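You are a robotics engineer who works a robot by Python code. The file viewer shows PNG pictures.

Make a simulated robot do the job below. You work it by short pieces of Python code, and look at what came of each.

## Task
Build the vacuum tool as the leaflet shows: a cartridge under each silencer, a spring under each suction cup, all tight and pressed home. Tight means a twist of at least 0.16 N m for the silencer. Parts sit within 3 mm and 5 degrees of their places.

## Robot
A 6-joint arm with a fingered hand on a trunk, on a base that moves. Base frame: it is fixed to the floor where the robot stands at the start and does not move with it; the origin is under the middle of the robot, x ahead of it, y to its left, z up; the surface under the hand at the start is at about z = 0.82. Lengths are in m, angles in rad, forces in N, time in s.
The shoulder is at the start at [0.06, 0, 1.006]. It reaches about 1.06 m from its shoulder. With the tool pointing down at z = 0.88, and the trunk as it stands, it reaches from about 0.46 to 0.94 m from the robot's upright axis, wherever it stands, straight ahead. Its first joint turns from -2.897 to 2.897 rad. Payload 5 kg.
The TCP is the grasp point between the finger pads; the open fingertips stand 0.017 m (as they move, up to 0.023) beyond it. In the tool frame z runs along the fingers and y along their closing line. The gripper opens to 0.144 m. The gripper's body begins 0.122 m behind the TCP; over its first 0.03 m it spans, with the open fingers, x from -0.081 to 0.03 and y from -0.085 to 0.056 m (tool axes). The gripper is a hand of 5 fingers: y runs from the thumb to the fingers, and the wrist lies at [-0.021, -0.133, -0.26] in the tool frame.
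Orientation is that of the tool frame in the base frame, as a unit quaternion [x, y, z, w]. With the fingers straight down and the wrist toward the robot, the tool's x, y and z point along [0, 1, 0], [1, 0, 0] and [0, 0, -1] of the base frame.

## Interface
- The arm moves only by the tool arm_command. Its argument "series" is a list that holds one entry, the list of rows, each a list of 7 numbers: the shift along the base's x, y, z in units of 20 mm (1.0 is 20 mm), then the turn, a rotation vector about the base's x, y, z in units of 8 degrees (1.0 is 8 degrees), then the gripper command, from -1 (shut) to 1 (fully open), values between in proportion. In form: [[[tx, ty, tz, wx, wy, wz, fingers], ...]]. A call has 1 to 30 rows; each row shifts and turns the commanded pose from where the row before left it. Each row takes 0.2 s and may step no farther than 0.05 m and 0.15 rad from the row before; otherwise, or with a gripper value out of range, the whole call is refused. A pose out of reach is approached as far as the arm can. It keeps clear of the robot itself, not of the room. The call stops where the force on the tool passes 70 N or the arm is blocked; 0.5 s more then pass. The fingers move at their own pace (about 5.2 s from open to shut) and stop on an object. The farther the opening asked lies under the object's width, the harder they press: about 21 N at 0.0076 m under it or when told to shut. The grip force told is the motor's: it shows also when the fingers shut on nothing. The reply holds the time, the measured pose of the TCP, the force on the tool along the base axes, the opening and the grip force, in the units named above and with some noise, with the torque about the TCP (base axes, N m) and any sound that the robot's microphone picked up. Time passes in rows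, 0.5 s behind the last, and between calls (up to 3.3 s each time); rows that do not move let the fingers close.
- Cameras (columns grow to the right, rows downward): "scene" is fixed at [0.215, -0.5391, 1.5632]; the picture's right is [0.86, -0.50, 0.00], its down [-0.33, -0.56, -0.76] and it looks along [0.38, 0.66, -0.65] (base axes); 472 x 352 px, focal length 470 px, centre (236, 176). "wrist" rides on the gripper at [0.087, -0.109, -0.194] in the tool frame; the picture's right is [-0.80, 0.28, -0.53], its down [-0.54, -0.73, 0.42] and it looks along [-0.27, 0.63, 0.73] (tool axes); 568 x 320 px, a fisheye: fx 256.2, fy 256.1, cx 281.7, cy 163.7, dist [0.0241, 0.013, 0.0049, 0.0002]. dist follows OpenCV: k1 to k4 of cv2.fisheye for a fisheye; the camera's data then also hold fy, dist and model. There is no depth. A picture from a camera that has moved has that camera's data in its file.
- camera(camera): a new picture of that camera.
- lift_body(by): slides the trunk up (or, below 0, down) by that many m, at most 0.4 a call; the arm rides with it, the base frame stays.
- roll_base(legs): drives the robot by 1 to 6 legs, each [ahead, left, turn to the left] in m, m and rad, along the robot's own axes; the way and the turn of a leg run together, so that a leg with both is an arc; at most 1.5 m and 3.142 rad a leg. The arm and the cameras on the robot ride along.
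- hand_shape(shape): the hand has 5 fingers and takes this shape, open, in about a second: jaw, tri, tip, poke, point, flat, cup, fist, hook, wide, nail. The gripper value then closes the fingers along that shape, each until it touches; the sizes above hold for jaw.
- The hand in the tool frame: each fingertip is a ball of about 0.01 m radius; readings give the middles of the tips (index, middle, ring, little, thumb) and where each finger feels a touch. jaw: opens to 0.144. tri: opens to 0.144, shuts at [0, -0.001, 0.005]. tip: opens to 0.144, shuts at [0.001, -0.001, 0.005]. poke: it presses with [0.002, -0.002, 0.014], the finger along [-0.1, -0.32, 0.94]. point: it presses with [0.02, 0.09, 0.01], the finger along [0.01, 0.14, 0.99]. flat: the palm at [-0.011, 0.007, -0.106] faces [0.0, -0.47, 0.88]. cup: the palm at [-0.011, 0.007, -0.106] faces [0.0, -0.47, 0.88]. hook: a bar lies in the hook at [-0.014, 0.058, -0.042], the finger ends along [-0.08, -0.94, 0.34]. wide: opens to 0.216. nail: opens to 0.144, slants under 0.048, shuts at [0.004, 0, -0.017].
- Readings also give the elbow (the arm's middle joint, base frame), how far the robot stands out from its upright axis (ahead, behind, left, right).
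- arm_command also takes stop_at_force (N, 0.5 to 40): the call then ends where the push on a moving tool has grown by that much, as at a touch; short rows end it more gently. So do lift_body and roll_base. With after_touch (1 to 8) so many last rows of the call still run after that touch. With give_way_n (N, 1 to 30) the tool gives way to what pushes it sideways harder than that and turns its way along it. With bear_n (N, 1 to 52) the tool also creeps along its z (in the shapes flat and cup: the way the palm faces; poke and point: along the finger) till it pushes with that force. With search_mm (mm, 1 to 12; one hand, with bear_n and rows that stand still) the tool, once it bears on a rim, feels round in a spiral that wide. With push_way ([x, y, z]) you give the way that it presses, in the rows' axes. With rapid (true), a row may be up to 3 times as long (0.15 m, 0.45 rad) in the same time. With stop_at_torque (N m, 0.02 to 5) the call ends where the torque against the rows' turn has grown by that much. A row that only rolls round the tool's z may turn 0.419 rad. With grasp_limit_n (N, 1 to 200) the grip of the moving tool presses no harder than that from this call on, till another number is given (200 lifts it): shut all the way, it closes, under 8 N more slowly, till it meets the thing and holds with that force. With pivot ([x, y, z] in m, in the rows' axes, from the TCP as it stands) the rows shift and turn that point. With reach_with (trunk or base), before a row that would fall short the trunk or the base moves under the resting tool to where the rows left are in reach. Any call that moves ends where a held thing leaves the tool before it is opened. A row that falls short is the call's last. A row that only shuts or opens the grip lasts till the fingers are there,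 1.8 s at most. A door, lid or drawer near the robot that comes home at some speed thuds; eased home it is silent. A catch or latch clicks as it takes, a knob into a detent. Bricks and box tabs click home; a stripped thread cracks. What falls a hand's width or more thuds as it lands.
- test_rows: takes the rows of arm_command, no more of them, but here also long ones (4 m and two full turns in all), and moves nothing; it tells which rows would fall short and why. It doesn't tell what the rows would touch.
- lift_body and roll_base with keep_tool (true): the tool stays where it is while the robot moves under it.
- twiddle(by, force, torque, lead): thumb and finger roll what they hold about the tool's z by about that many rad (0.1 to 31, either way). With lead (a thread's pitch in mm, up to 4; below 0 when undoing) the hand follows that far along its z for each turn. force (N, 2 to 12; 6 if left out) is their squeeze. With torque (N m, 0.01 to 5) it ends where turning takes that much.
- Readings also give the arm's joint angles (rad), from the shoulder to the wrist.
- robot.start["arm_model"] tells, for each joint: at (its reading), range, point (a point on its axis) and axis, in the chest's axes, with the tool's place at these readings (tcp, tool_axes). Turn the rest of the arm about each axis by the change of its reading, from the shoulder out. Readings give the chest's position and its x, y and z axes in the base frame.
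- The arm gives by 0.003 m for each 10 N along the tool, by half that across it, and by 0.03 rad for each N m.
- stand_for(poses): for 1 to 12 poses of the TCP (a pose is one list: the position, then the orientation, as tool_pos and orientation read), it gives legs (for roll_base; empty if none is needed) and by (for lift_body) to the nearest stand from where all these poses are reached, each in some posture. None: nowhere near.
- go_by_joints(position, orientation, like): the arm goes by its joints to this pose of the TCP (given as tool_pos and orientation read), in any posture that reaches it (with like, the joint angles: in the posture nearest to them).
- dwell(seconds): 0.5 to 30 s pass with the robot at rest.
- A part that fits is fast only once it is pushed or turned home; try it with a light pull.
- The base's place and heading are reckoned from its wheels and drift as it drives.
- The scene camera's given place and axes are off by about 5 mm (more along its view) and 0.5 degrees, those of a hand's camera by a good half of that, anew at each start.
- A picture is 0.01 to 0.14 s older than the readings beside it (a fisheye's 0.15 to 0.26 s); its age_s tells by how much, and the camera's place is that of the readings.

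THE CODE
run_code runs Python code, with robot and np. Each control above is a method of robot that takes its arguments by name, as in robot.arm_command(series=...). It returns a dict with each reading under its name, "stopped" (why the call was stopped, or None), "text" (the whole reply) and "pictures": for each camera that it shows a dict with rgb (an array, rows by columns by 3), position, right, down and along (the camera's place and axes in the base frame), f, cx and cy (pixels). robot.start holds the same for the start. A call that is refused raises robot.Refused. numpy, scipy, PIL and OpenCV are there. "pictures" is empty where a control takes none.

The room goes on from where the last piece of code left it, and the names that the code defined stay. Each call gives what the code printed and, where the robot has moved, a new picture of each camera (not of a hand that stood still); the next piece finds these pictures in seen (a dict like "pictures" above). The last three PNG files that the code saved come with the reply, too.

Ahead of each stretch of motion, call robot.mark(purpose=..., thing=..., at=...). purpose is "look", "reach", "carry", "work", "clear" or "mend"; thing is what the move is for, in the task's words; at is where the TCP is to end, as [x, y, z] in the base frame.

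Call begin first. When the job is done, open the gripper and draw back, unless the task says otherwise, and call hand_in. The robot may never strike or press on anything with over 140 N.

Request:
begin()

```text
The code runs in /workdir/runs/start0.
time_s: 0.0
tool_pos: [0.5016, 0.1032, 1.1752]
orientation: [0.707, 0.707, 0.0, 0.001]
wrist_force: [-0.2, 0.2, -0.2]
moment: [0.01, -0.01, -0.02]
width: 0.1438
finger_force: 0.0
shape: jaw
fingertips: [[0.0094, 0.0805, 0.0047], [-0.0158, 0.0821, 0.0059], [-0.0393, 0.0832, -0.0009], [-0.0609, 0.0805, -0.0261], [0.0005, -0.0829, 0.0027]]
joint angles: [-0.258, -0.353, 0.0, 1.813, -0.522, 1.244, -0.049]
elbow: [-0.0205, -0.0206, 1.3497]
trunk travel left (down, up): [-0.415, 0.175]
robot x, y, heading: [0.0003, 0.0049, -0.002]
stands out: [0.609, 0.319, 0.319, 0.319]
chest position: [0.0003, 0.0008, 1.0058]
chest axes: [[1.0, 0.0, -0.0003], [0.0, 1.0, -0.0006], [0.0003, 0.0006, 1.0]]
at 0 s; pictures: scene, wrist
```

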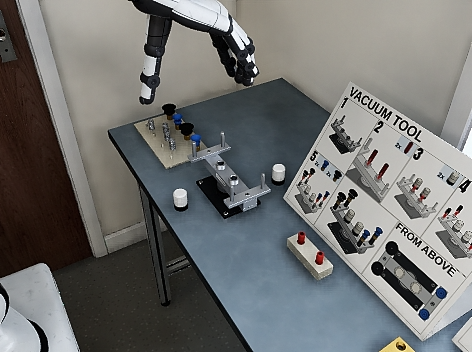

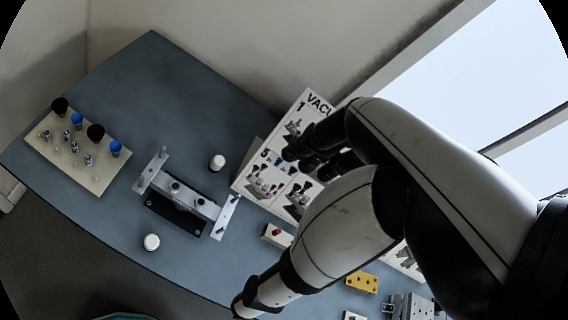

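```python
from PIL import Image
import cv2
print(robot.start.keys())
print(robot.start['arm_model'])
P=robot.start['pictures']
for k,v in P.items():
    print(k,{a:b for a,b in v.items() if a!='rgb'})
def crop(pic,box,s,name):
    rgb=pic['rgb'] if isinstance(pic,dict) else pic
    im=Image.fromarray(np.asarray(rgb).astype(np.uint8)).crop(box)
    im=im.resize((int(im.width*s),int(im.height*s)),Image.LANCZOS)
    im.save(name)
crop(P['scene'],(270,70,472,345),5,'a.png')
crop(P['scene'],(120,90,340,290),5,'b.png')
crop(P['wrist'],(0,70,320,280),4,'c.png')
```

```text
dict_keys(['stopped', 'text', 'time_s', 'tool_pos', 'orientation', 'wrist_force', 'moment', 'width', 'finger_force', 'shape', 'fingertips', 'joint angles', 'elbow', 'trunk travel left (down, up)', 'robot x, y, heading', 'stands out', 'chest position', 'chest axes', 'pictures', 'arm_model'])
{'at': [-0.25866, -0.35325, 0.0, 1.8134, -0.52168, 1.24512, -0.04887], 'range': [[-2.86234, 2.86234], [-1.46608, 2.05949], [0.0, 0.0], [0.03491, 2.56563], [-2.86234, 2.86234], [-2.86234, 2.86234], [-3.00197, 3.00197]], 'point': [[0.0598, -0.0005, -0.1714], [0.0597, -0.0006, 0.0003], [0.0242, -0.01, 0.0998], [-0.0231, -0.0227, 0.3457], [0.0988, 0.0096, 0.3991], [0.3668, 0.0805, 0.43], [0.409, 0.0806, 0.3741]], 'axis': [[0.0003, 0.0006, -1.0], [-0.2559, 0.9667, 0.0005], [0.0, 0.0, 0.0], [-0.2559, 0.9667, 0.0005], [0.9608, 0.2542, 0.1108], [0.3346, 0.8654, -0.373], [0.602, 0.001, -0.7985]], 'slides': [False, False, False, False, False, False, False], 'tcp': [0.5002, 0.1021, 0.1699], 'tool_axes': [[-0.0002, 1.0, 0.0011], [1.0, 0.0002, 0.0002], [0.0002, 0.0011, -1.0]]}
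scene {'position': array([ 0.215 , -0.5391,  1.5632]), 'right': array([ 0.8648, -0.5021,  0.    ]), 'down': array([-0.3274, -0.5638, -0.7583]), 'along': array([ 0.3808,  0.6557, -0.6519]), 'f': 469.9, 'cx': 236.0, 'cy': 176.0, 'age_s': 0.064}
wrist {'position': array([0.391 , 0.1903, 1.3683]), 'right': array([ 0.2842, -0.7964,  0.5337]), 'down': array([-0.7256, -0.5425, -0.4232]), 'along': array([ 0.6266, -0.2669, -0.7321]), 'f': 256.2, 'cx': 281.7, 'cy': 163.7, 'fy': 256.1, 'dist': array([0.0241, 0.013 , 0.0049, 0.0002]), 'model': 'fisheye', 'age_s': 0.215}
at 0 s; pictures: a.png, b.png, c.png
```

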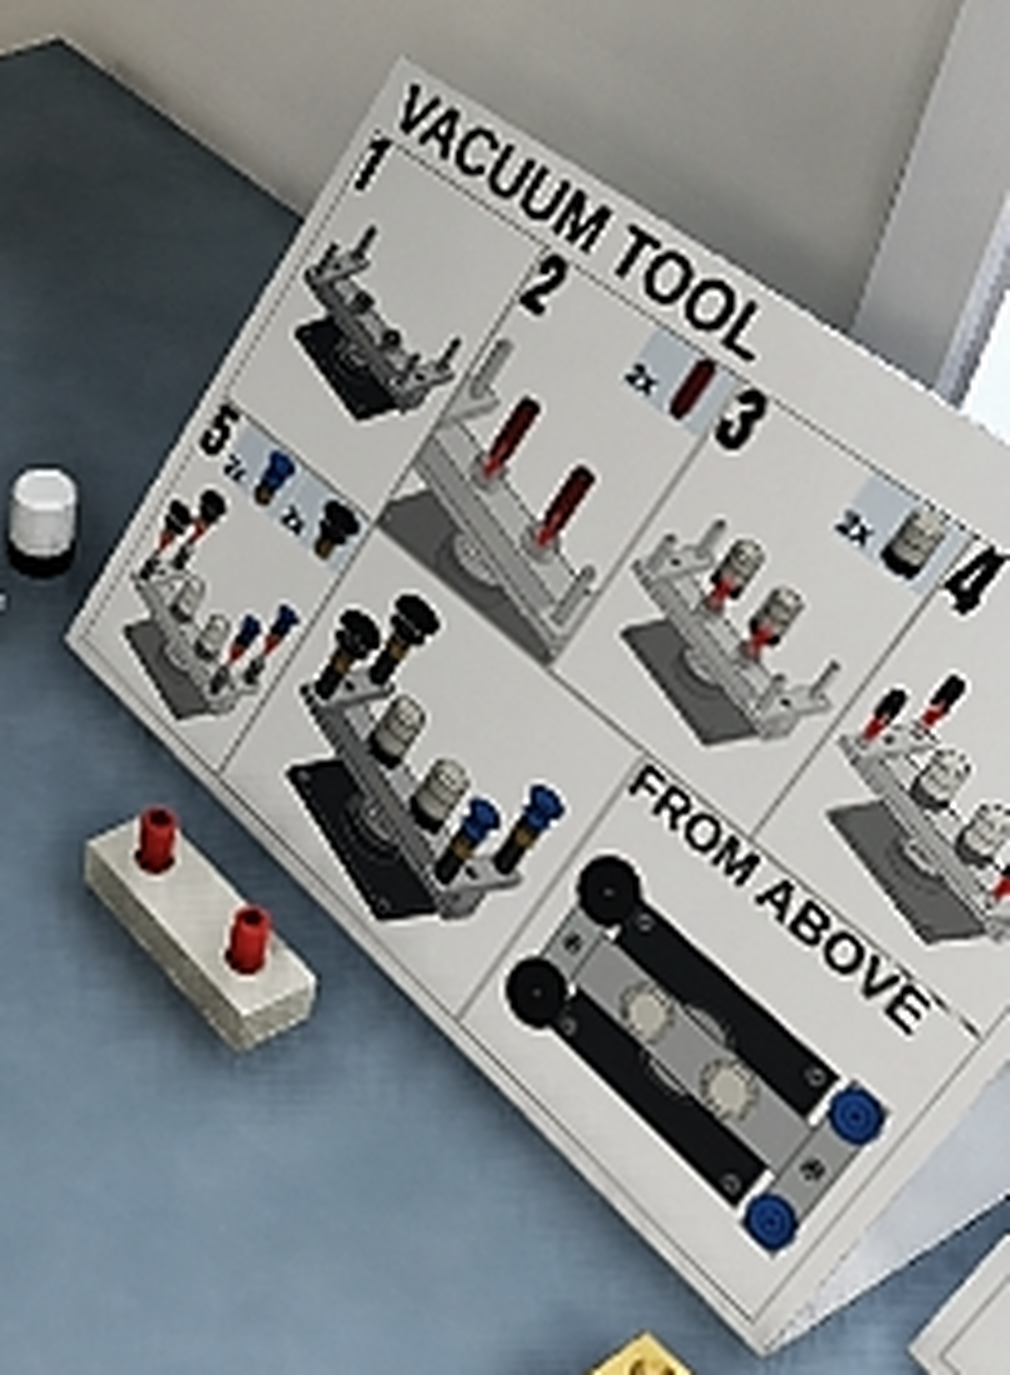

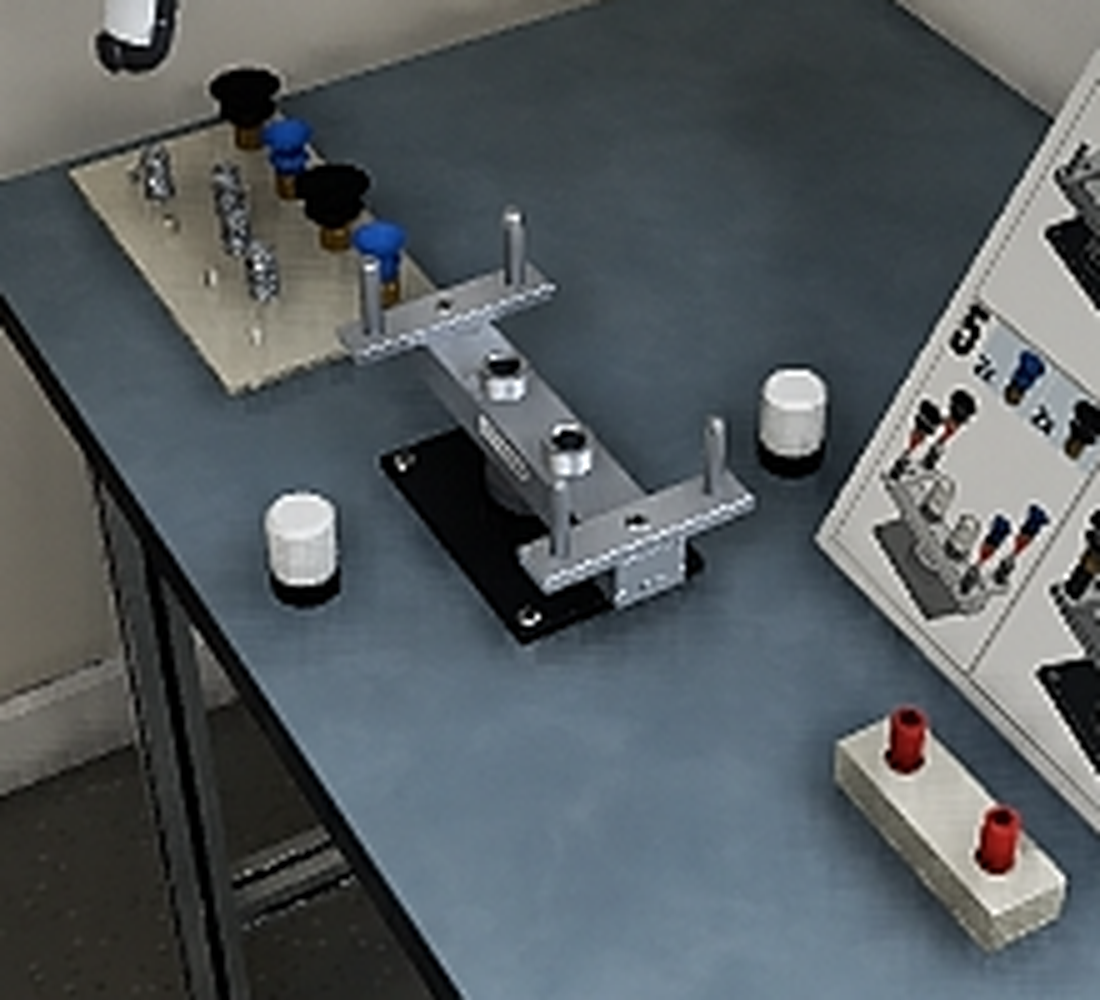

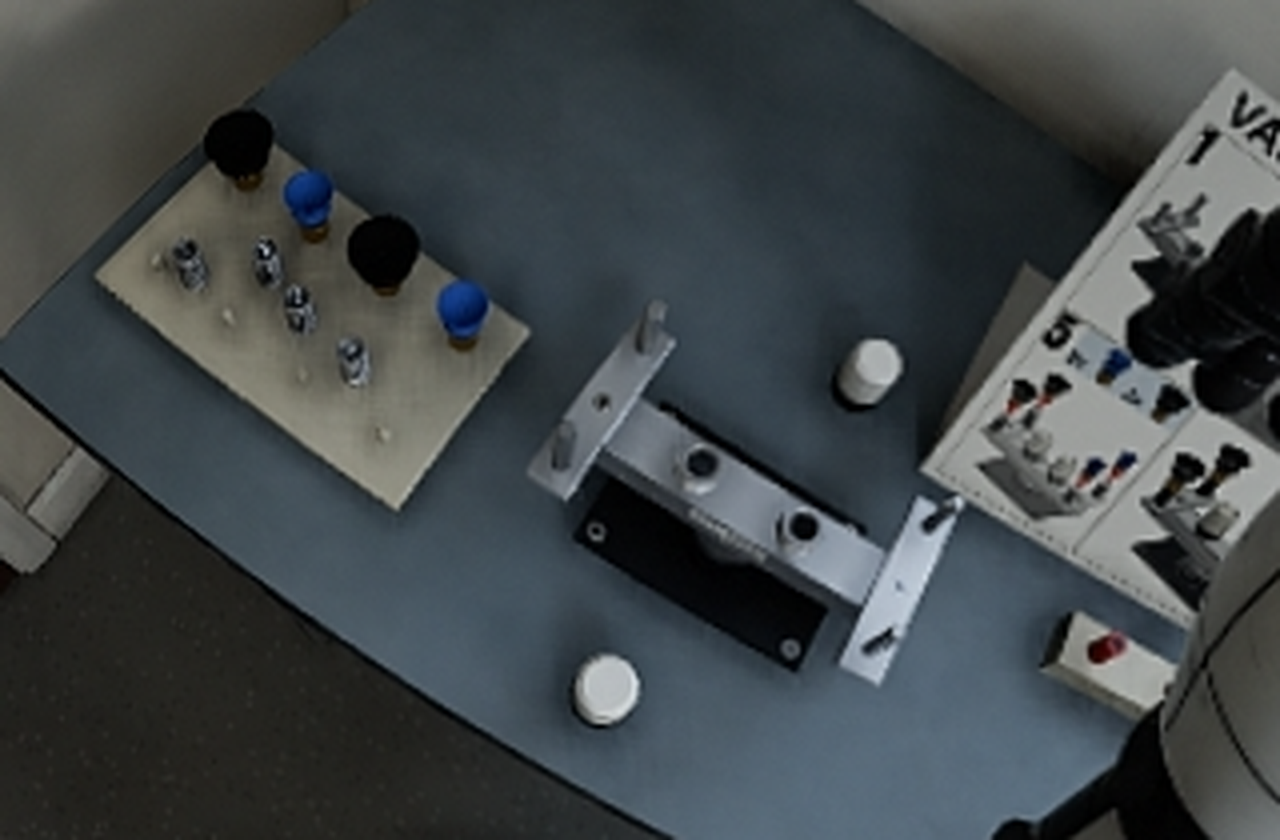

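```python
def avgpic(cam,n=8):
    acc=None
    for i in range(n):
        r=robot.camera(camera=cam)
        p=r['pictures'][cam]
        a=np.asarray(p['rgb']).astype(float)
        acc=a if acc is None else acc+a
    p=dict(p); p['rgb']=acc/n
    return p,r
S0,r=avgpic('scene',12)
print(r['text'])
W0,r=avgpic('wrist',12)
print(r['text'])
print({a:b for a,b in W0.items() if a!='rgb'})
def crop(pic,box,s,name=None,gamma=1.0,grid=0):
    rgb=pic['rgb'] if isinstance(pic,dict) else pic
    a=np.asarray(rgb).astype(np.float32)[box[1]:box[3],box[0]:box[2]]
    a=cv2.resize(a,None,fx=s,fy=s,interpolation=cv2.INTER_CUBIC)
    a=255*(np.clip(a,0,255)/255)**gamma
    a=np.ascontiguousarray(a.astype(np.uint8))
    if grid:
        for u in range((box[0]+grid-1)//grid*grid,box[2],grid):
            x=int((u-box[0]+0.5)*s); cv2.line(a,(x,0),(x,8),(255,255,0),1); cv2.putText(a,str(u),(x-12,20),0,0.4,(255,255,0),1)
        for v in range((box[1]+grid-1)//grid*grid,box[3],grid):
            y=int((v-box[1]+0.5)*s); cv2.line(a,(0,y),(8,y),(255,255,0),1); cv2.putText(a,str(v),(10,y+4),0,0.4,(255,255,0),1)
    if name: Image.fromarray(a).save(name)
    return a
crop(S0,(175,120,295,230),9,'a.png',0.8,10)
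crop(S0,(125,95,215,175),12,'b.png',0.8,10)
# rectified leaflet
src=np.float32([[350.5,81.5],[283.5,197.5],[422.5,340.5],[472,160]])
crop(S0,(280,110,400,260),8,'c.png',0.9,10)
```

```text
taken
taken
{'position': array([0.391 , 0.1903, 1.3683]), 'right': array([ 0.2842, -0.7964,  0.5337]), 'down': array([-0.7256, -0.5425, -0.4232]), 'along': array([ 0.6266, -0.2669, -0.7321]), 'f': 256.2, 'cx': 281.7, 'cy': 163.7, 'fy': 256.1, 'dist': array([0.0241, 0.013 , 0.0049, 0.0002]), 'model': 'fisheye', 'age_s': 0.215}
at 0 s; pictures: a.png, b.png, c.png
```

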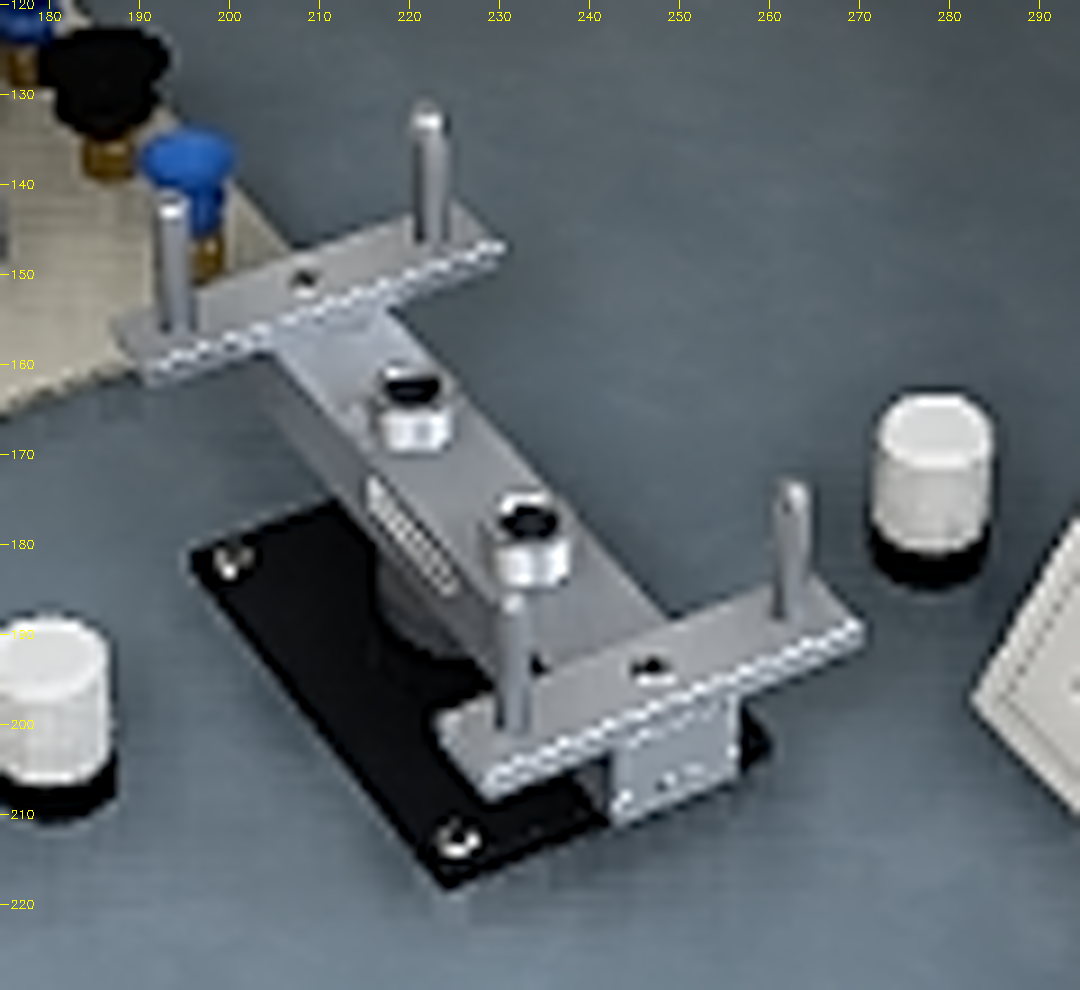

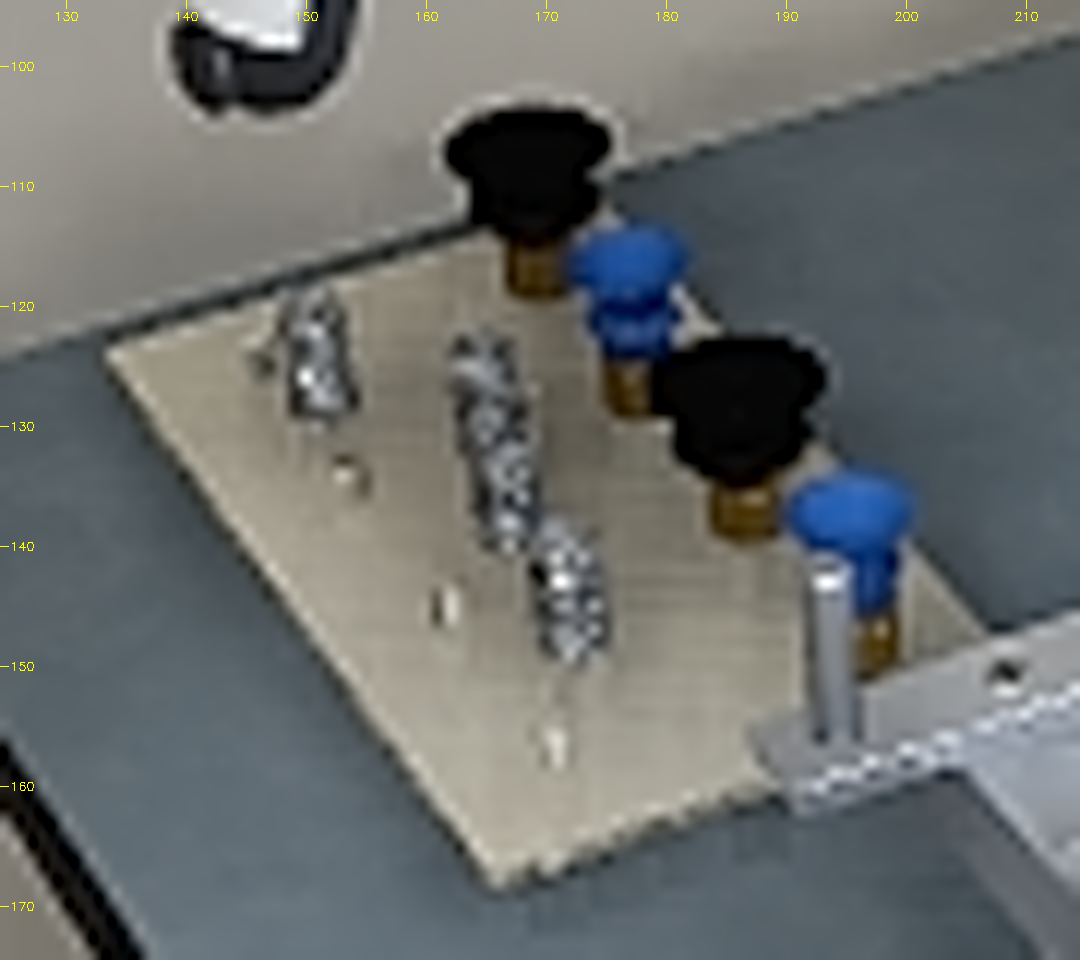

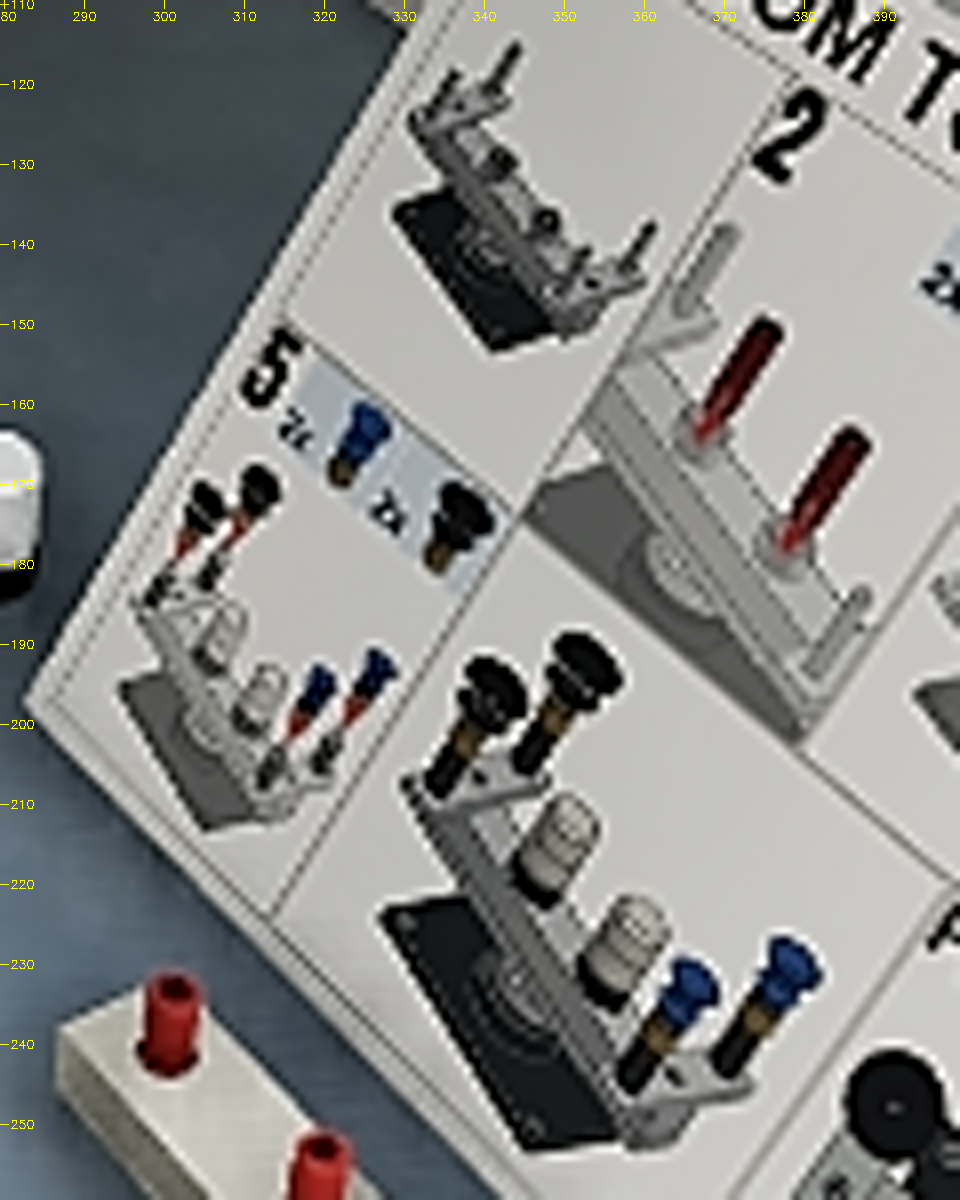

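```python
from scipy.spatial.transform import Rotation as Rot
def ray(p,u,v):
    if p.get('model')=='fisheye':
        K=np.array([[p['f'],0,p['cx']],[0,p['fy'],p['cy']],[0,0,1]])
        xd=(u-p['cx'])/p['f']; yd=(v-p['cy'])/p['fy']; td=np.hypot(xd,yd); k=p['dist']; t=td
        for i in range(20): t=td/(1+k[0]*t**2+k[1]*t**4+k[2]*t**6+k[3]*t**8)
        d=np.array([np.sin(t)*xd/max(td,1e-9),np.sin(t)*yd/max(td,1e-9),np.cos(t)])
    else:
        d=np.array([(u-p['cx'])/p['f'],(v-p['cy'])/p['f'],1.0])
    w=d[0]*np.array(p['right'])+d[1]*np.array(p['down'])+d[2]*np.array(p['along'])
    return np.array(p['position']),w/np.linalg.norm(w)
def proj(p,X):
    X=np.asarray(X,float)-np.array(p['position'])
    x=X@np.array(p['right']);y=X@np.array(p['down']);z=X@np.array(p['along'])
    if p.get('model')=='fisheye':
        r=np.hypot(x,y); t=np.arctan2(r,z);k=p['dist']
        td=t*(1+k[0]*t**2+k[1]*t**4+k[2]*t**6+k[3]*t**8)
        return np.stack([p['cx']+p['f']*td*x/np.maximum(r,1e-9),p['cy']+p['fy']*td*y/np.maximum(r,1e-9)],-1)
    return np.stack([p['cx']+p['f']*x/z,p['cy']+p['f']*y/z],-1)
def onz(p,u,v,z):
    o,d=ray(p,u,v); return o+d*(z-o[2])/d[2]
def tri(obs):
    A=np.zeros((3,3));b=np.zeros(3)
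    rs=[ray(*o) for o in obs]
    for o,d in rs:
        M=np.eye(3)-np.outer(d,d);A+=M;b+=M@o
    X=np.linalg.solve(A,b)
    return X,[round(1000*np.linalg.norm(np.cross(X-o,d)),1) for o,d in rs]
np.set_printoptions(precision=4,suppress=True,linewidth=150)
crop(W0,(125,138,295,260),7,'a.png',0.8,10)
crop(W0,(20,90,140,205),9,'b.png',0.8,10)
crop(S0,(275,220,345,290),12,'c.png',0.8,10)
```

```text
at 0 s; pictures: a.png, b.png, c.png
```

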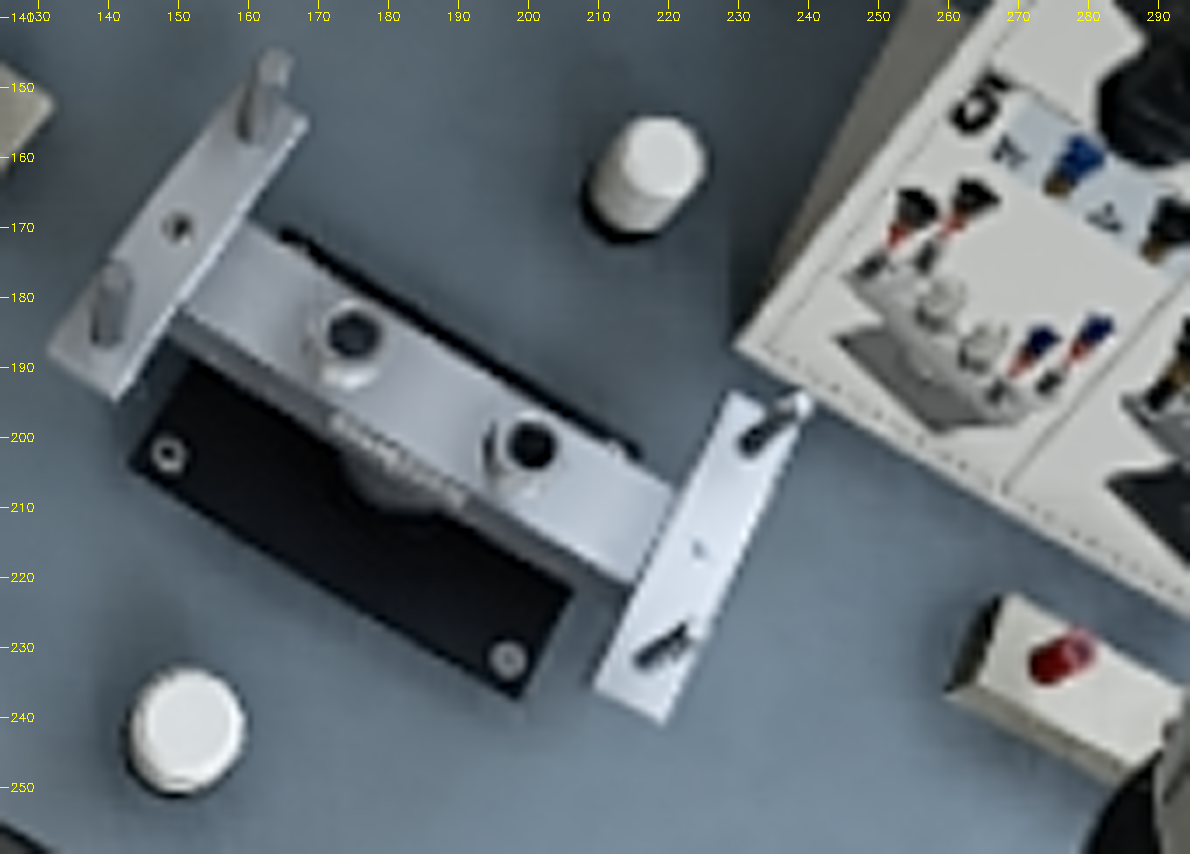

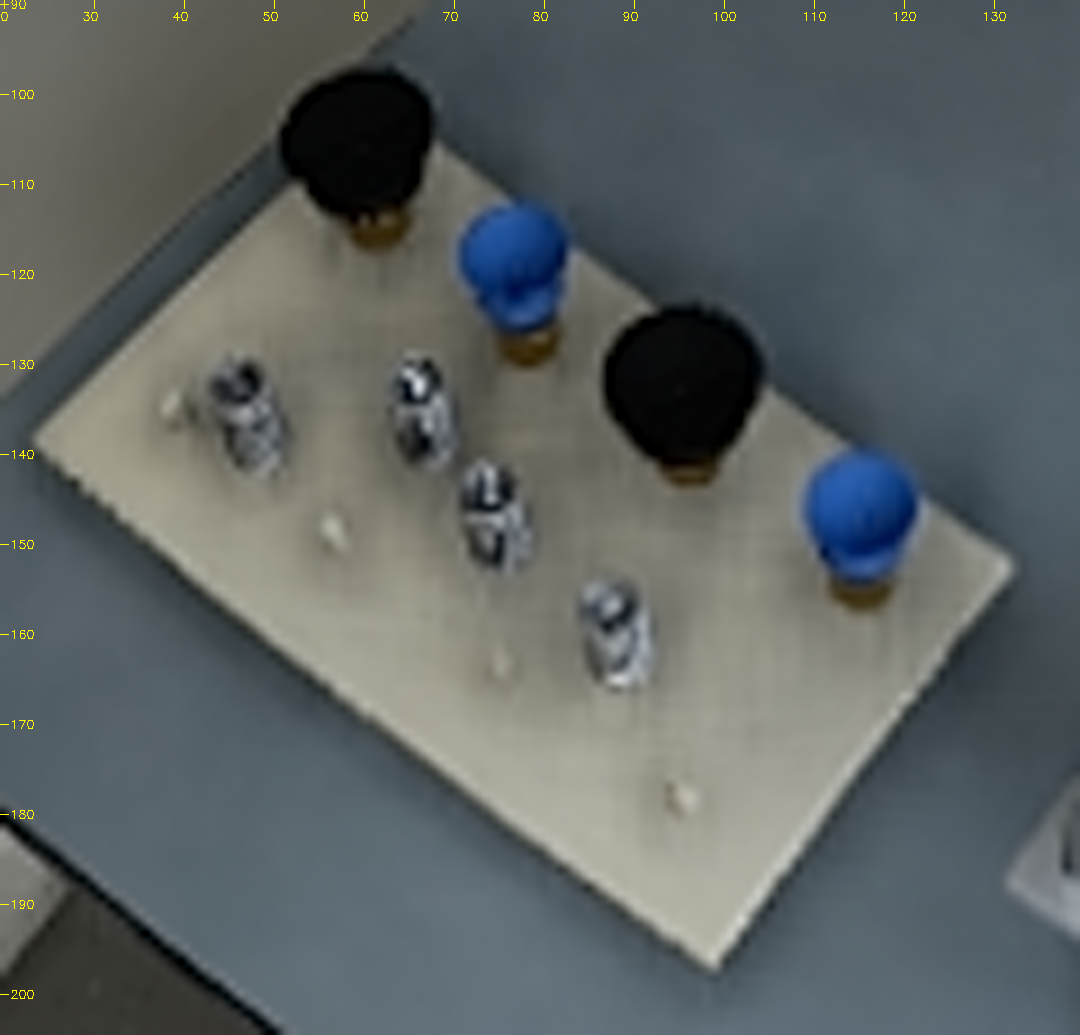

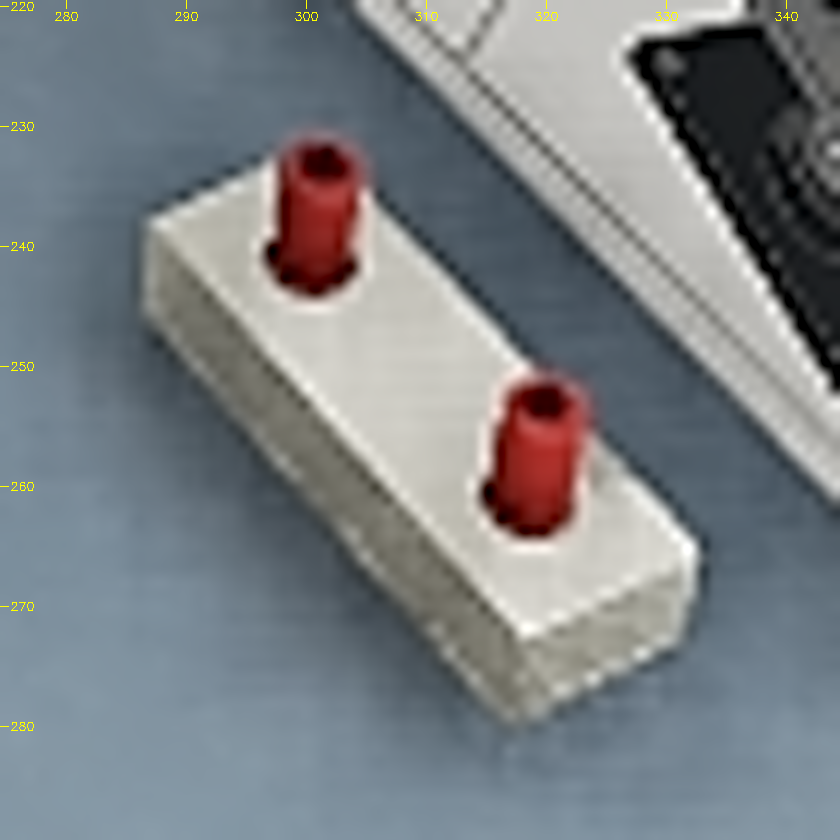

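```python
def cu(box,s,x,y): return (box[0]+x/s-0.5,box[1]+y/s-0.5)
sa=lambda x,y:cu((175,120),9,x,y); sb=lambda x,y:cu((125,95),12,x,y); sc=lambda x,y:cu((275,220),12,x,y)
wa=lambda x,y:cu((125,138),7,x,y); wb=lambda x,y:cu((20,90),9,x,y)
F0={
'postFL_top':(sa(429,115),wa(274,64)),
'postNL_top':(sa(172,203),wa(116,276)),
'postFR_top':(sa(794,491),wa(799,405)),
'postNR_top':(sa(513,602),wa(692,632)),
'postFL_bot':(sa(432,236),wa(254,128)),
'postNL_bot':(sa(177,328),wa(106,335)),
'postFR_bot':(sa(790,612),wa(751,444)),
'postNR_bot':(sa(513,727),wa(647,659)),
'portL':(sa(411,385),wa(354,333)),
'portR':(sa(529,520),wa(533,445)),
'screwL':(sa(305,279),wa(178,227)),
'screwR':(sa(651,668),wa(699,549)),
'baseNL':(sa(232,560),wa(169,454)),
'baseNR':(sa(457,838),wa(508,659)),
'cornNL':(sa(187,555),wa(128,465)),
'cornNR':(sa(447,892),wa(520,702)),
'silF_top':(sa(935,430),wa(664,157)),
'silN_top':(sa(50,658),wa(190,724)),
'cart1_top':(sc(321,162),wa(1077,649)),
'trayNL':(sb(104,352),wb(32,440)),
'trayNR':(sb(493,888),wb(714,970)),
'blue1':(sb(630,262),wb(513,250)),
'blue2':(sb(850,512),wb(862,503)),
'black1':(sb(529,148),wb(357,128)),
'black2':(sb(738,381),wb(684,375)),
'leaf_corner':(sa(972,700),wa(735,346)),
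'blockNL':(sc(146,222),wa(983,668)),
'spr1':(sb(312,305),wb(236,378)),
'spr2':(sb(482,355),wb(417,378)),
'spr4':(sb(563,540),wb(609,603)),
'spr1b':(sb(324,405),wb(260,452)),
'spr3b':(sb(512,535),wb(503,548)),
'spr4b':(sb(578,648),wb(624,665)),
'pin4':(sb(553,742),wb(683,797)),
'pin3':(sb(447,605),wb(502,660)),
'pin2':(sb(346,473),wb(331,527)),
}
X0={}
for k,(a,b) in F0.items():
    X,e=tri([(S0,*a),(W0,*b)]); X0[k]=X; print(k,X,e)
print(onz(S0,*sc(546,402),X0['cart1_top'][2]))
```

```text
postFL_top [0.6451 0.2681 0.9138] [np.float64(0.7), np.float64(0.7)]
postNL_top [0.5678 0.268  0.9129] [np.float64(2.4), np.float64(2.4)]
postFR_top [0.6433 0.0875 0.917 ] [np.float64(1.1), np.float64(1.1)]
postNR_top [0.5663 0.0874 0.9163] [np.float64(1.8), np.float64(1.8)]
postFL_bot [0.6449 0.2677 0.8743] [np.float64(0.7), np.float64(0.7)]
postNL_bot [0.5664 0.2673 0.8732] [np.float64(2.3), np.float64(2.3)]
postFR_bot [0.6438 0.0873 0.8787] [np.float64(1.1), np.float64(1.1)]
postNR_bot [0.5664 0.0873 0.8772] [np.float64(1.4), np.float64(1.4)]
portL [0.605  0.2077 0.8803] [np.float64(1.5), np.float64(1.5)]
portR [0.6048 0.1463 0.8807] [np.float64(1.3), np.float64(1.3)]
screwL [0.6056 0.2684 0.8737] [np.float64(1.8), np.float64(1.8)]
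screwR [0.6046 0.0876 0.8782] [np.float64(1.2), np.float64(1.2)]
baseNL [0.5652 0.239  0.8141] [np.float64(2.0), np.float64(2.0)]
baseNR [0.5651 0.1151 0.8166] [np.float64(2.1), np.float64(2.1)]
cornNL [0.5557 0.2479 0.8132] [np.float64(2.5), np.float64(2.5)]
cornNR [0.5563 0.1047 0.8112] [np.float64(2.2), np.float64(2.2)]
silF_top [0.733  0.1533 0.8516] [np.float64(0.5), np.float64(0.5)]
silN_top [0.4909 0.1909 0.8509] [np.float64(3.5), np.float64(3.5)]
cart1_top [ 0.6499 -0.0495  0.859 ] [np.float64(1.4), np.float64(1.4)]
trayNL [0.5165 0.5717 0.8022] [np.float64(4.0), np.float64(4.0)]
trayNR [0.5154 0.3365 0.8062] [np.float64(2.9), np.float64(2.9)]
blue1 [0.6204 0.4877 0.8408] [np.float64(2.3), np.float64(2.3)]
blue2 [0.6186 0.3684 0.8457] [np.float64(1.7), np.float64(1.7)]
black1 [0.6221 0.5492 0.8375] [np.float64(2.3), np.float64(2.3)]
black2 [0.6192 0.4266 0.8447] [np.float64(2.1), np.float64(2.1)]
leaf_corner [0.7071 0.0945 0.8138] [np.float64(0.9), np.float64(0.9)]
blockNL [ 0.6341 -0.0283  0.8352] [np.float64(1.7), np.float64(1.7)]
spr1 [0.5541 0.5234 0.8307] [np.float64(3.3), np.float64(3.3)]
spr2 [0.5824 0.4878 0.8284] [np.float64(2.0), np.float64(2.0)]
spr4 [0.5653 0.405  0.8344] [np.float64(2.7), np.float64(2.7)]
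spr1b [0.5507 0.5171 0.8074] [np.float64(4.1), np.float64(4.1)]
spr3b [0.569  0.4478 0.8073] [np.float64(2.9), np.float64(2.9)]
spr4b [0.5642 0.4021 0.807 ] [np.float64(3.4), np.float64(3.4)]
pin4 [0.5435 0.3665 0.8135] [np.float64(2.7), np.float64(2.7)]
pin3 [0.5446 0.4263 0.811 ] [np.float64(2.6), np.float64(2.6)]
pin2 [0.5451 0.4863 0.8095] [np.float64(2.7), np.float64(2.7)]
[ 0.6521 -0.1095  0.859 ]
at 0 s; pictures: none, as the robot has not moved
```

```python
print('wall',onz(S0,108,252,0),onz(S0,145,239,0))
print('leaf top',tri([(S0,350.5,81.5),(W0,307.5,87)]))
print('leaf corner R',onz(S0,422.5,340.5,0.815))
robot.mark(purpose='reach',thing='first cartridge',at=[0.650,-0.050,0.855])
r=robot.hand_shape(shape='tip')
print(r['text'])
```

```text
wall [0.4012 0.8762 0.    ] [ 0.5665  0.866  -0.    ]
leaf top (array([0.8585, 0.0933, 1.0764]), [np.float64(1.7), np.float64(1.7)])
leaf corner R [ 0.712  -0.3278  0.815 ]
time_s: 0.9
tool_pos: [0.5012, 0.103, 1.1751]
orientation: [0.708, 0.707, -0.001, 0.001]
wrist_force: [0.1, 0.4, 0.1]
moment: [-0.01, -0.02, 0.0]
width: 0.1398
finger_force: 0.0
shape: tip
fingertips: [[0.0004, 0.0759, 0.0066], [-0.0132, -0.0058, -0.06], [-0.0371, -0.0092, -0.0749], [-0.0511, -0.0133, -0.0795], [0.0005, -0.0829, 0.0027]]
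joint angles: [-0.26, -0.354, 0.0, 1.815, -0.524, 1.244, -0.047]
elbow: [-0.0205, -0.0206, 1.3497]
trunk travel left (down, up): [-0.415, 0.175]
robot x, y, heading: [0.0003, 0.0049, -0.002]
stands out: [0.59, 0.319, 0.319, 0.319]
chest position: [0.0002, 0.0008, 1.0058]
chest axes: [[1.0, 0.0, -0.0002], [0.0, 1.0, -0.0006], [0.0002, 0.0006, 1.0]]
at 1 s; pictures: scene, wrist
```

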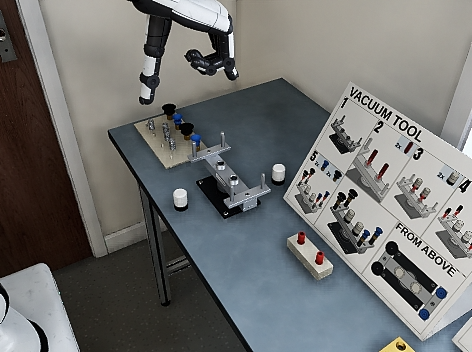

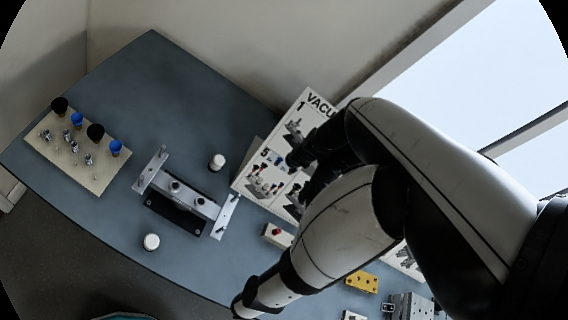

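```python
LAST=r
R0=np.array([[0,1,0],[1,0,0],[0,0,-1.]]).T
def Ryaw(deg): return Rot.from_euler('z',deg,degrees=True).as_matrix()@R0
def g_of(w): return float(np.clip(2*w/0.144-1,-1,1))
GRIP=1.0
def pos(r=None): return np.array((r or LAST)['tool_pos'])
def rot(r=None): return Rot.from_quat((r or LAST)['orientation']).as_matrix()
def brief(r):
    t=r['text'].split('\n')
    skip=('joint angles','elbow','trunk','robot x','stands out','chest','shape','fingertips')
    print(' | '.join(l for l in t if not l.startswith(skip)))
    ft=r['fingertips']; print('  index',ft[0],'thumb',ft[4])
def send(rows,quiet=False,**kw):
    global LAST,GRIP
    r=robot.arm_command(series=[[list(map(float,x)) for x in rows]],**kw)
    LAST=r; GRIP=float(rows[-1][6])
    if not quiet: brief(r)
    return r
def path_rows(p0,Ra,pts,Rb=None,g=None,v=0.16,nmin=2,blend=0.03,rspan=(0,1),gat=0.0,wmax=0.11):
    pts=[np.array(p0,float)]+[np.array(p,float) for p in pts]
    dense=[pts[0]]
    for i in range(1,len(pts)-1):
        a,b,c=pts[i-1],pts[i],pts[i+1]
        bl=blend[i-1] if hasattr(blend,'__len__') else blend
        d1=min(bl,0.5*np.linalg.norm(b-a)); d2=min(bl,0.5*np.linalg.norm(c-b))
        s=b+(a-b)/max(np.linalg.norm(a-b),1e-9)*d1; e=b+(c-b)/max(np.linalg.norm(c-b),1e-9)*d2
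        for t in np.linspace(0,1,12): dense.append((1-t)**2*s+2*t*(1-t)*b+t*t*e)
    dense.append(pts[-1]); dense=np.array(dense)
    L=np.r_[0,np.cumsum(np.linalg.norm(np.diff(dense,axis=0),axis=1))]
    rv=np.zeros(3) if Rb is None else Rot.from_matrix(Rb@Ra.T).as_rotvec()
    n=int(max(nmin,np.ceil(L[-1]*1.5/(v*0.2)),np.ceil(np.linalg.norm(rv)*1.5/wmax/(rspan[1]-rspan[0])))); n=min(n,30)
    t=np.linspace(0,1,n+1); s=3*t**2-2*t**3
    Q=np.stack([np.interp(s*L[-1],L,dense[:,k]) for k in range(3)],1)
    sr=np.clip((s-rspan[0])/(rspan[1]-rspan[0]),0,1)
    rows=[]
    for i in range(n):
        gg=GRIP if (g is None or s[i+1]<gat) else g
        rows.append(list((Q[i+1]-Q[i])/0.02)+list(rv*(sr[i+1]-sr[i])/np.radians(8))+[gg])
    return rows
def go(pts,Rb=None,w=None,v=0.16,nmin=2,blend=0.03,rspan=(0,1),gat=0.0,quiet=False,**kw):
    if np.ndim(pts[0])==0: pts=[pts]
    rows=path_rows(pos(),rot(),pts,Rb,None if w is None else g_of(w),v,nmin,blend,rspan,gat)
    return send(rows,quiet=quiet,**kw)
VIEWS={}
def snap(name,n=8,scene=False):
    p,_=avgpic('wrist',n); p['tcp']=pos(); p['R']=rot(); p['tips']=np.array(LAST['fingertips']); VIEWS[name]=p
    if scene:
        s,_=avgpic('scene',n); s['tcp']=pos(); s['R']=rot(); s['tips']=p['tips']; VIEWS[name+'_s']=s
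    return p
W0['tcp']=pos(robot.start);W0['R']=rot(robot.start);VIEWS['w0']=W0;VIEWS['s0']=S0
r=go([0.590,0.012,1.005],R0,w=0.036,nmin=14)
W1=snap('w1',scene=True)
print({a:b for a,b in W1.items() if a!='rgb'})
print(rot().T@(W1['position']-pos()))
crop(W1,(0,60,300,280),4,'a.png',0.8,10)
```

```text
time_s: 4.7 | tool_pos: [0.5899, 0.0125, 1.0053] | orientation: [0.707, 0.707, 0.0, 0.001] | wrist_force: [-0.5, 0.1, 0.2] | moment: [0.0, 0.0, 0.02] | width: 0.0347 | finger_force: 0.0 | joints allow a turn about the tool's z of: [2.618, -1.92]
  index [-0.0001, 0.0269, 0.0047] thumb [0.0003, -0.0279, 0.0043]
{'position': array([0.4812, 0.1005, 1.1977]), 'right': array([ 0.2843, -0.7959,  0.5345]), 'down': array([-0.7253, -0.5431, -0.4229]), 'along': array([ 0.627 , -0.2674, -0.7318]), 'f': 256.2, 'cx': 281.7, 'cy': 163.7, 'fy': 256.1, 'dist': array([0.0241, 0.013 , 0.0049, 0.0002]), 'model': 'fisheye', 'age_s': 0.207, 'tcp': array([0.5899, 0.0125, 1.0053]), 'R': array([[ 0.    ,  1.    ,  0.0014],
       [ 1.    ,  0.    , -0.0014],
       [-0.0014,  0.0014, -1.    ]]), 'tips': array([[-0.0001,  0.0269,  0.0047],
       [-0.0117, -0.0043, -0.0665],
       [-0.0353, -0.0102, -0.079 ],
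       [-0.0521, -0.0119, -0.0877],
       [ 0.0003, -0.0279,  0.0043]])}
[ 0.0877 -0.1084 -0.1927]
at 5 s; pictures: scene, wrist, a.png
```

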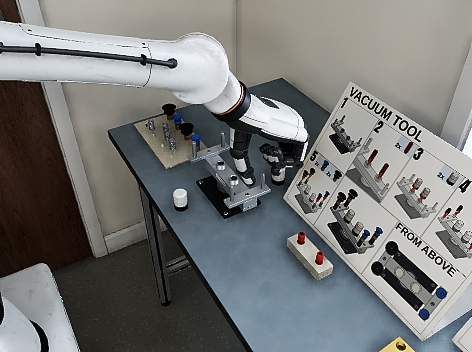

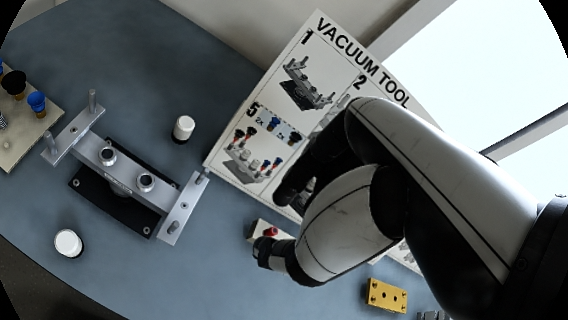

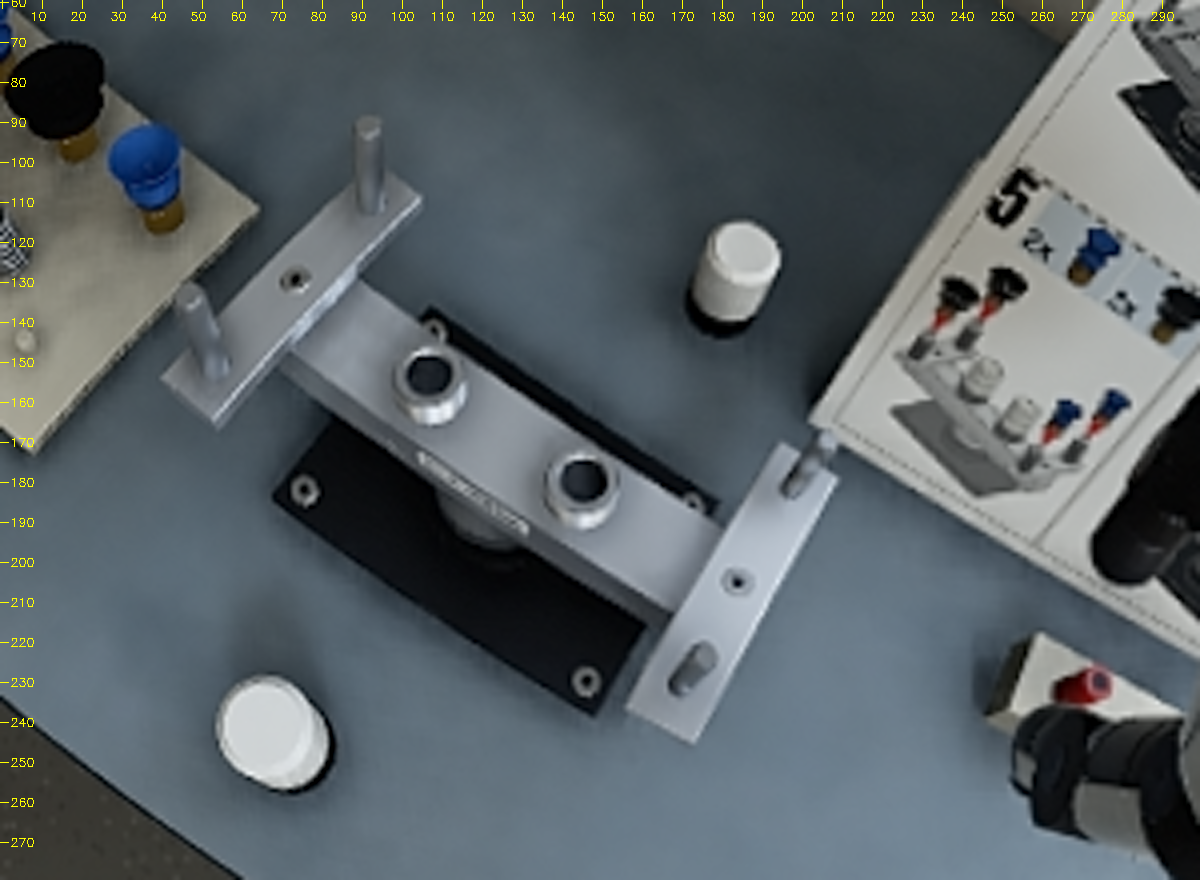

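```python
def overlay(pic,box,s,name,pts=(),circles=(),balls=(),gamma=0.8,cam=None):
    a=crop(pic,box,s,None,gamma,10); cam=cam or pic
    T=lambda uv:((np.asarray(uv)-np.array(box[:2])+0.5)*s)
    for X in pts:
        x,y=T(proj(cam,X)); cv2.drawMarker(a,(int(x),int(y)),(0,255,0),cv2.MARKER_CROSS,9,1)
    th=np.linspace(0,2*np.pi,37)[:-1]
    for X,rad in circles:
        Q=np.array(X)+rad*np.stack([np.cos(th),np.sin(th),0*th],1)
        for x,y in T(proj(cam,Q)): cv2.circle(a,(int(x),int(y)),1,(0,255,0),-1)
    for X,rad in balls:
        d=np.array(X)-cam['position']; d/=np.linalg.norm(d); e1=np.cross(d,[0,0,1.]);e1/=np.linalg.norm(e1);e2=np.cross(d,e1)
        Q=np.array(X)+rad*(np.outer(np.cos(th),e1)+np.outer(np.sin(th),e2))
        for x,y in T(proj(cam,Q)): cv2.circle(a,(int(x),int(y)),1,(255,0,255),-1)
    if name: Image.fromarray(a).save(name)
    return a
def tipsW(p): return [p['tcp']+p['R']@p['tips'][i] for i in (0,4)]
crop(W1,(30,80,140,200),9,'a.png',0.8,10)
crop(W1,(115,108,225,252),8,'b.png',0.8,10)
overlay(W1,(235,170,335,285),9,'c.png',balls=[(t,0.01) for t in tipsW(W1)],gamma=0.6)
```

```text
at 5 s; pictures: a.png, b.png, c.png
```

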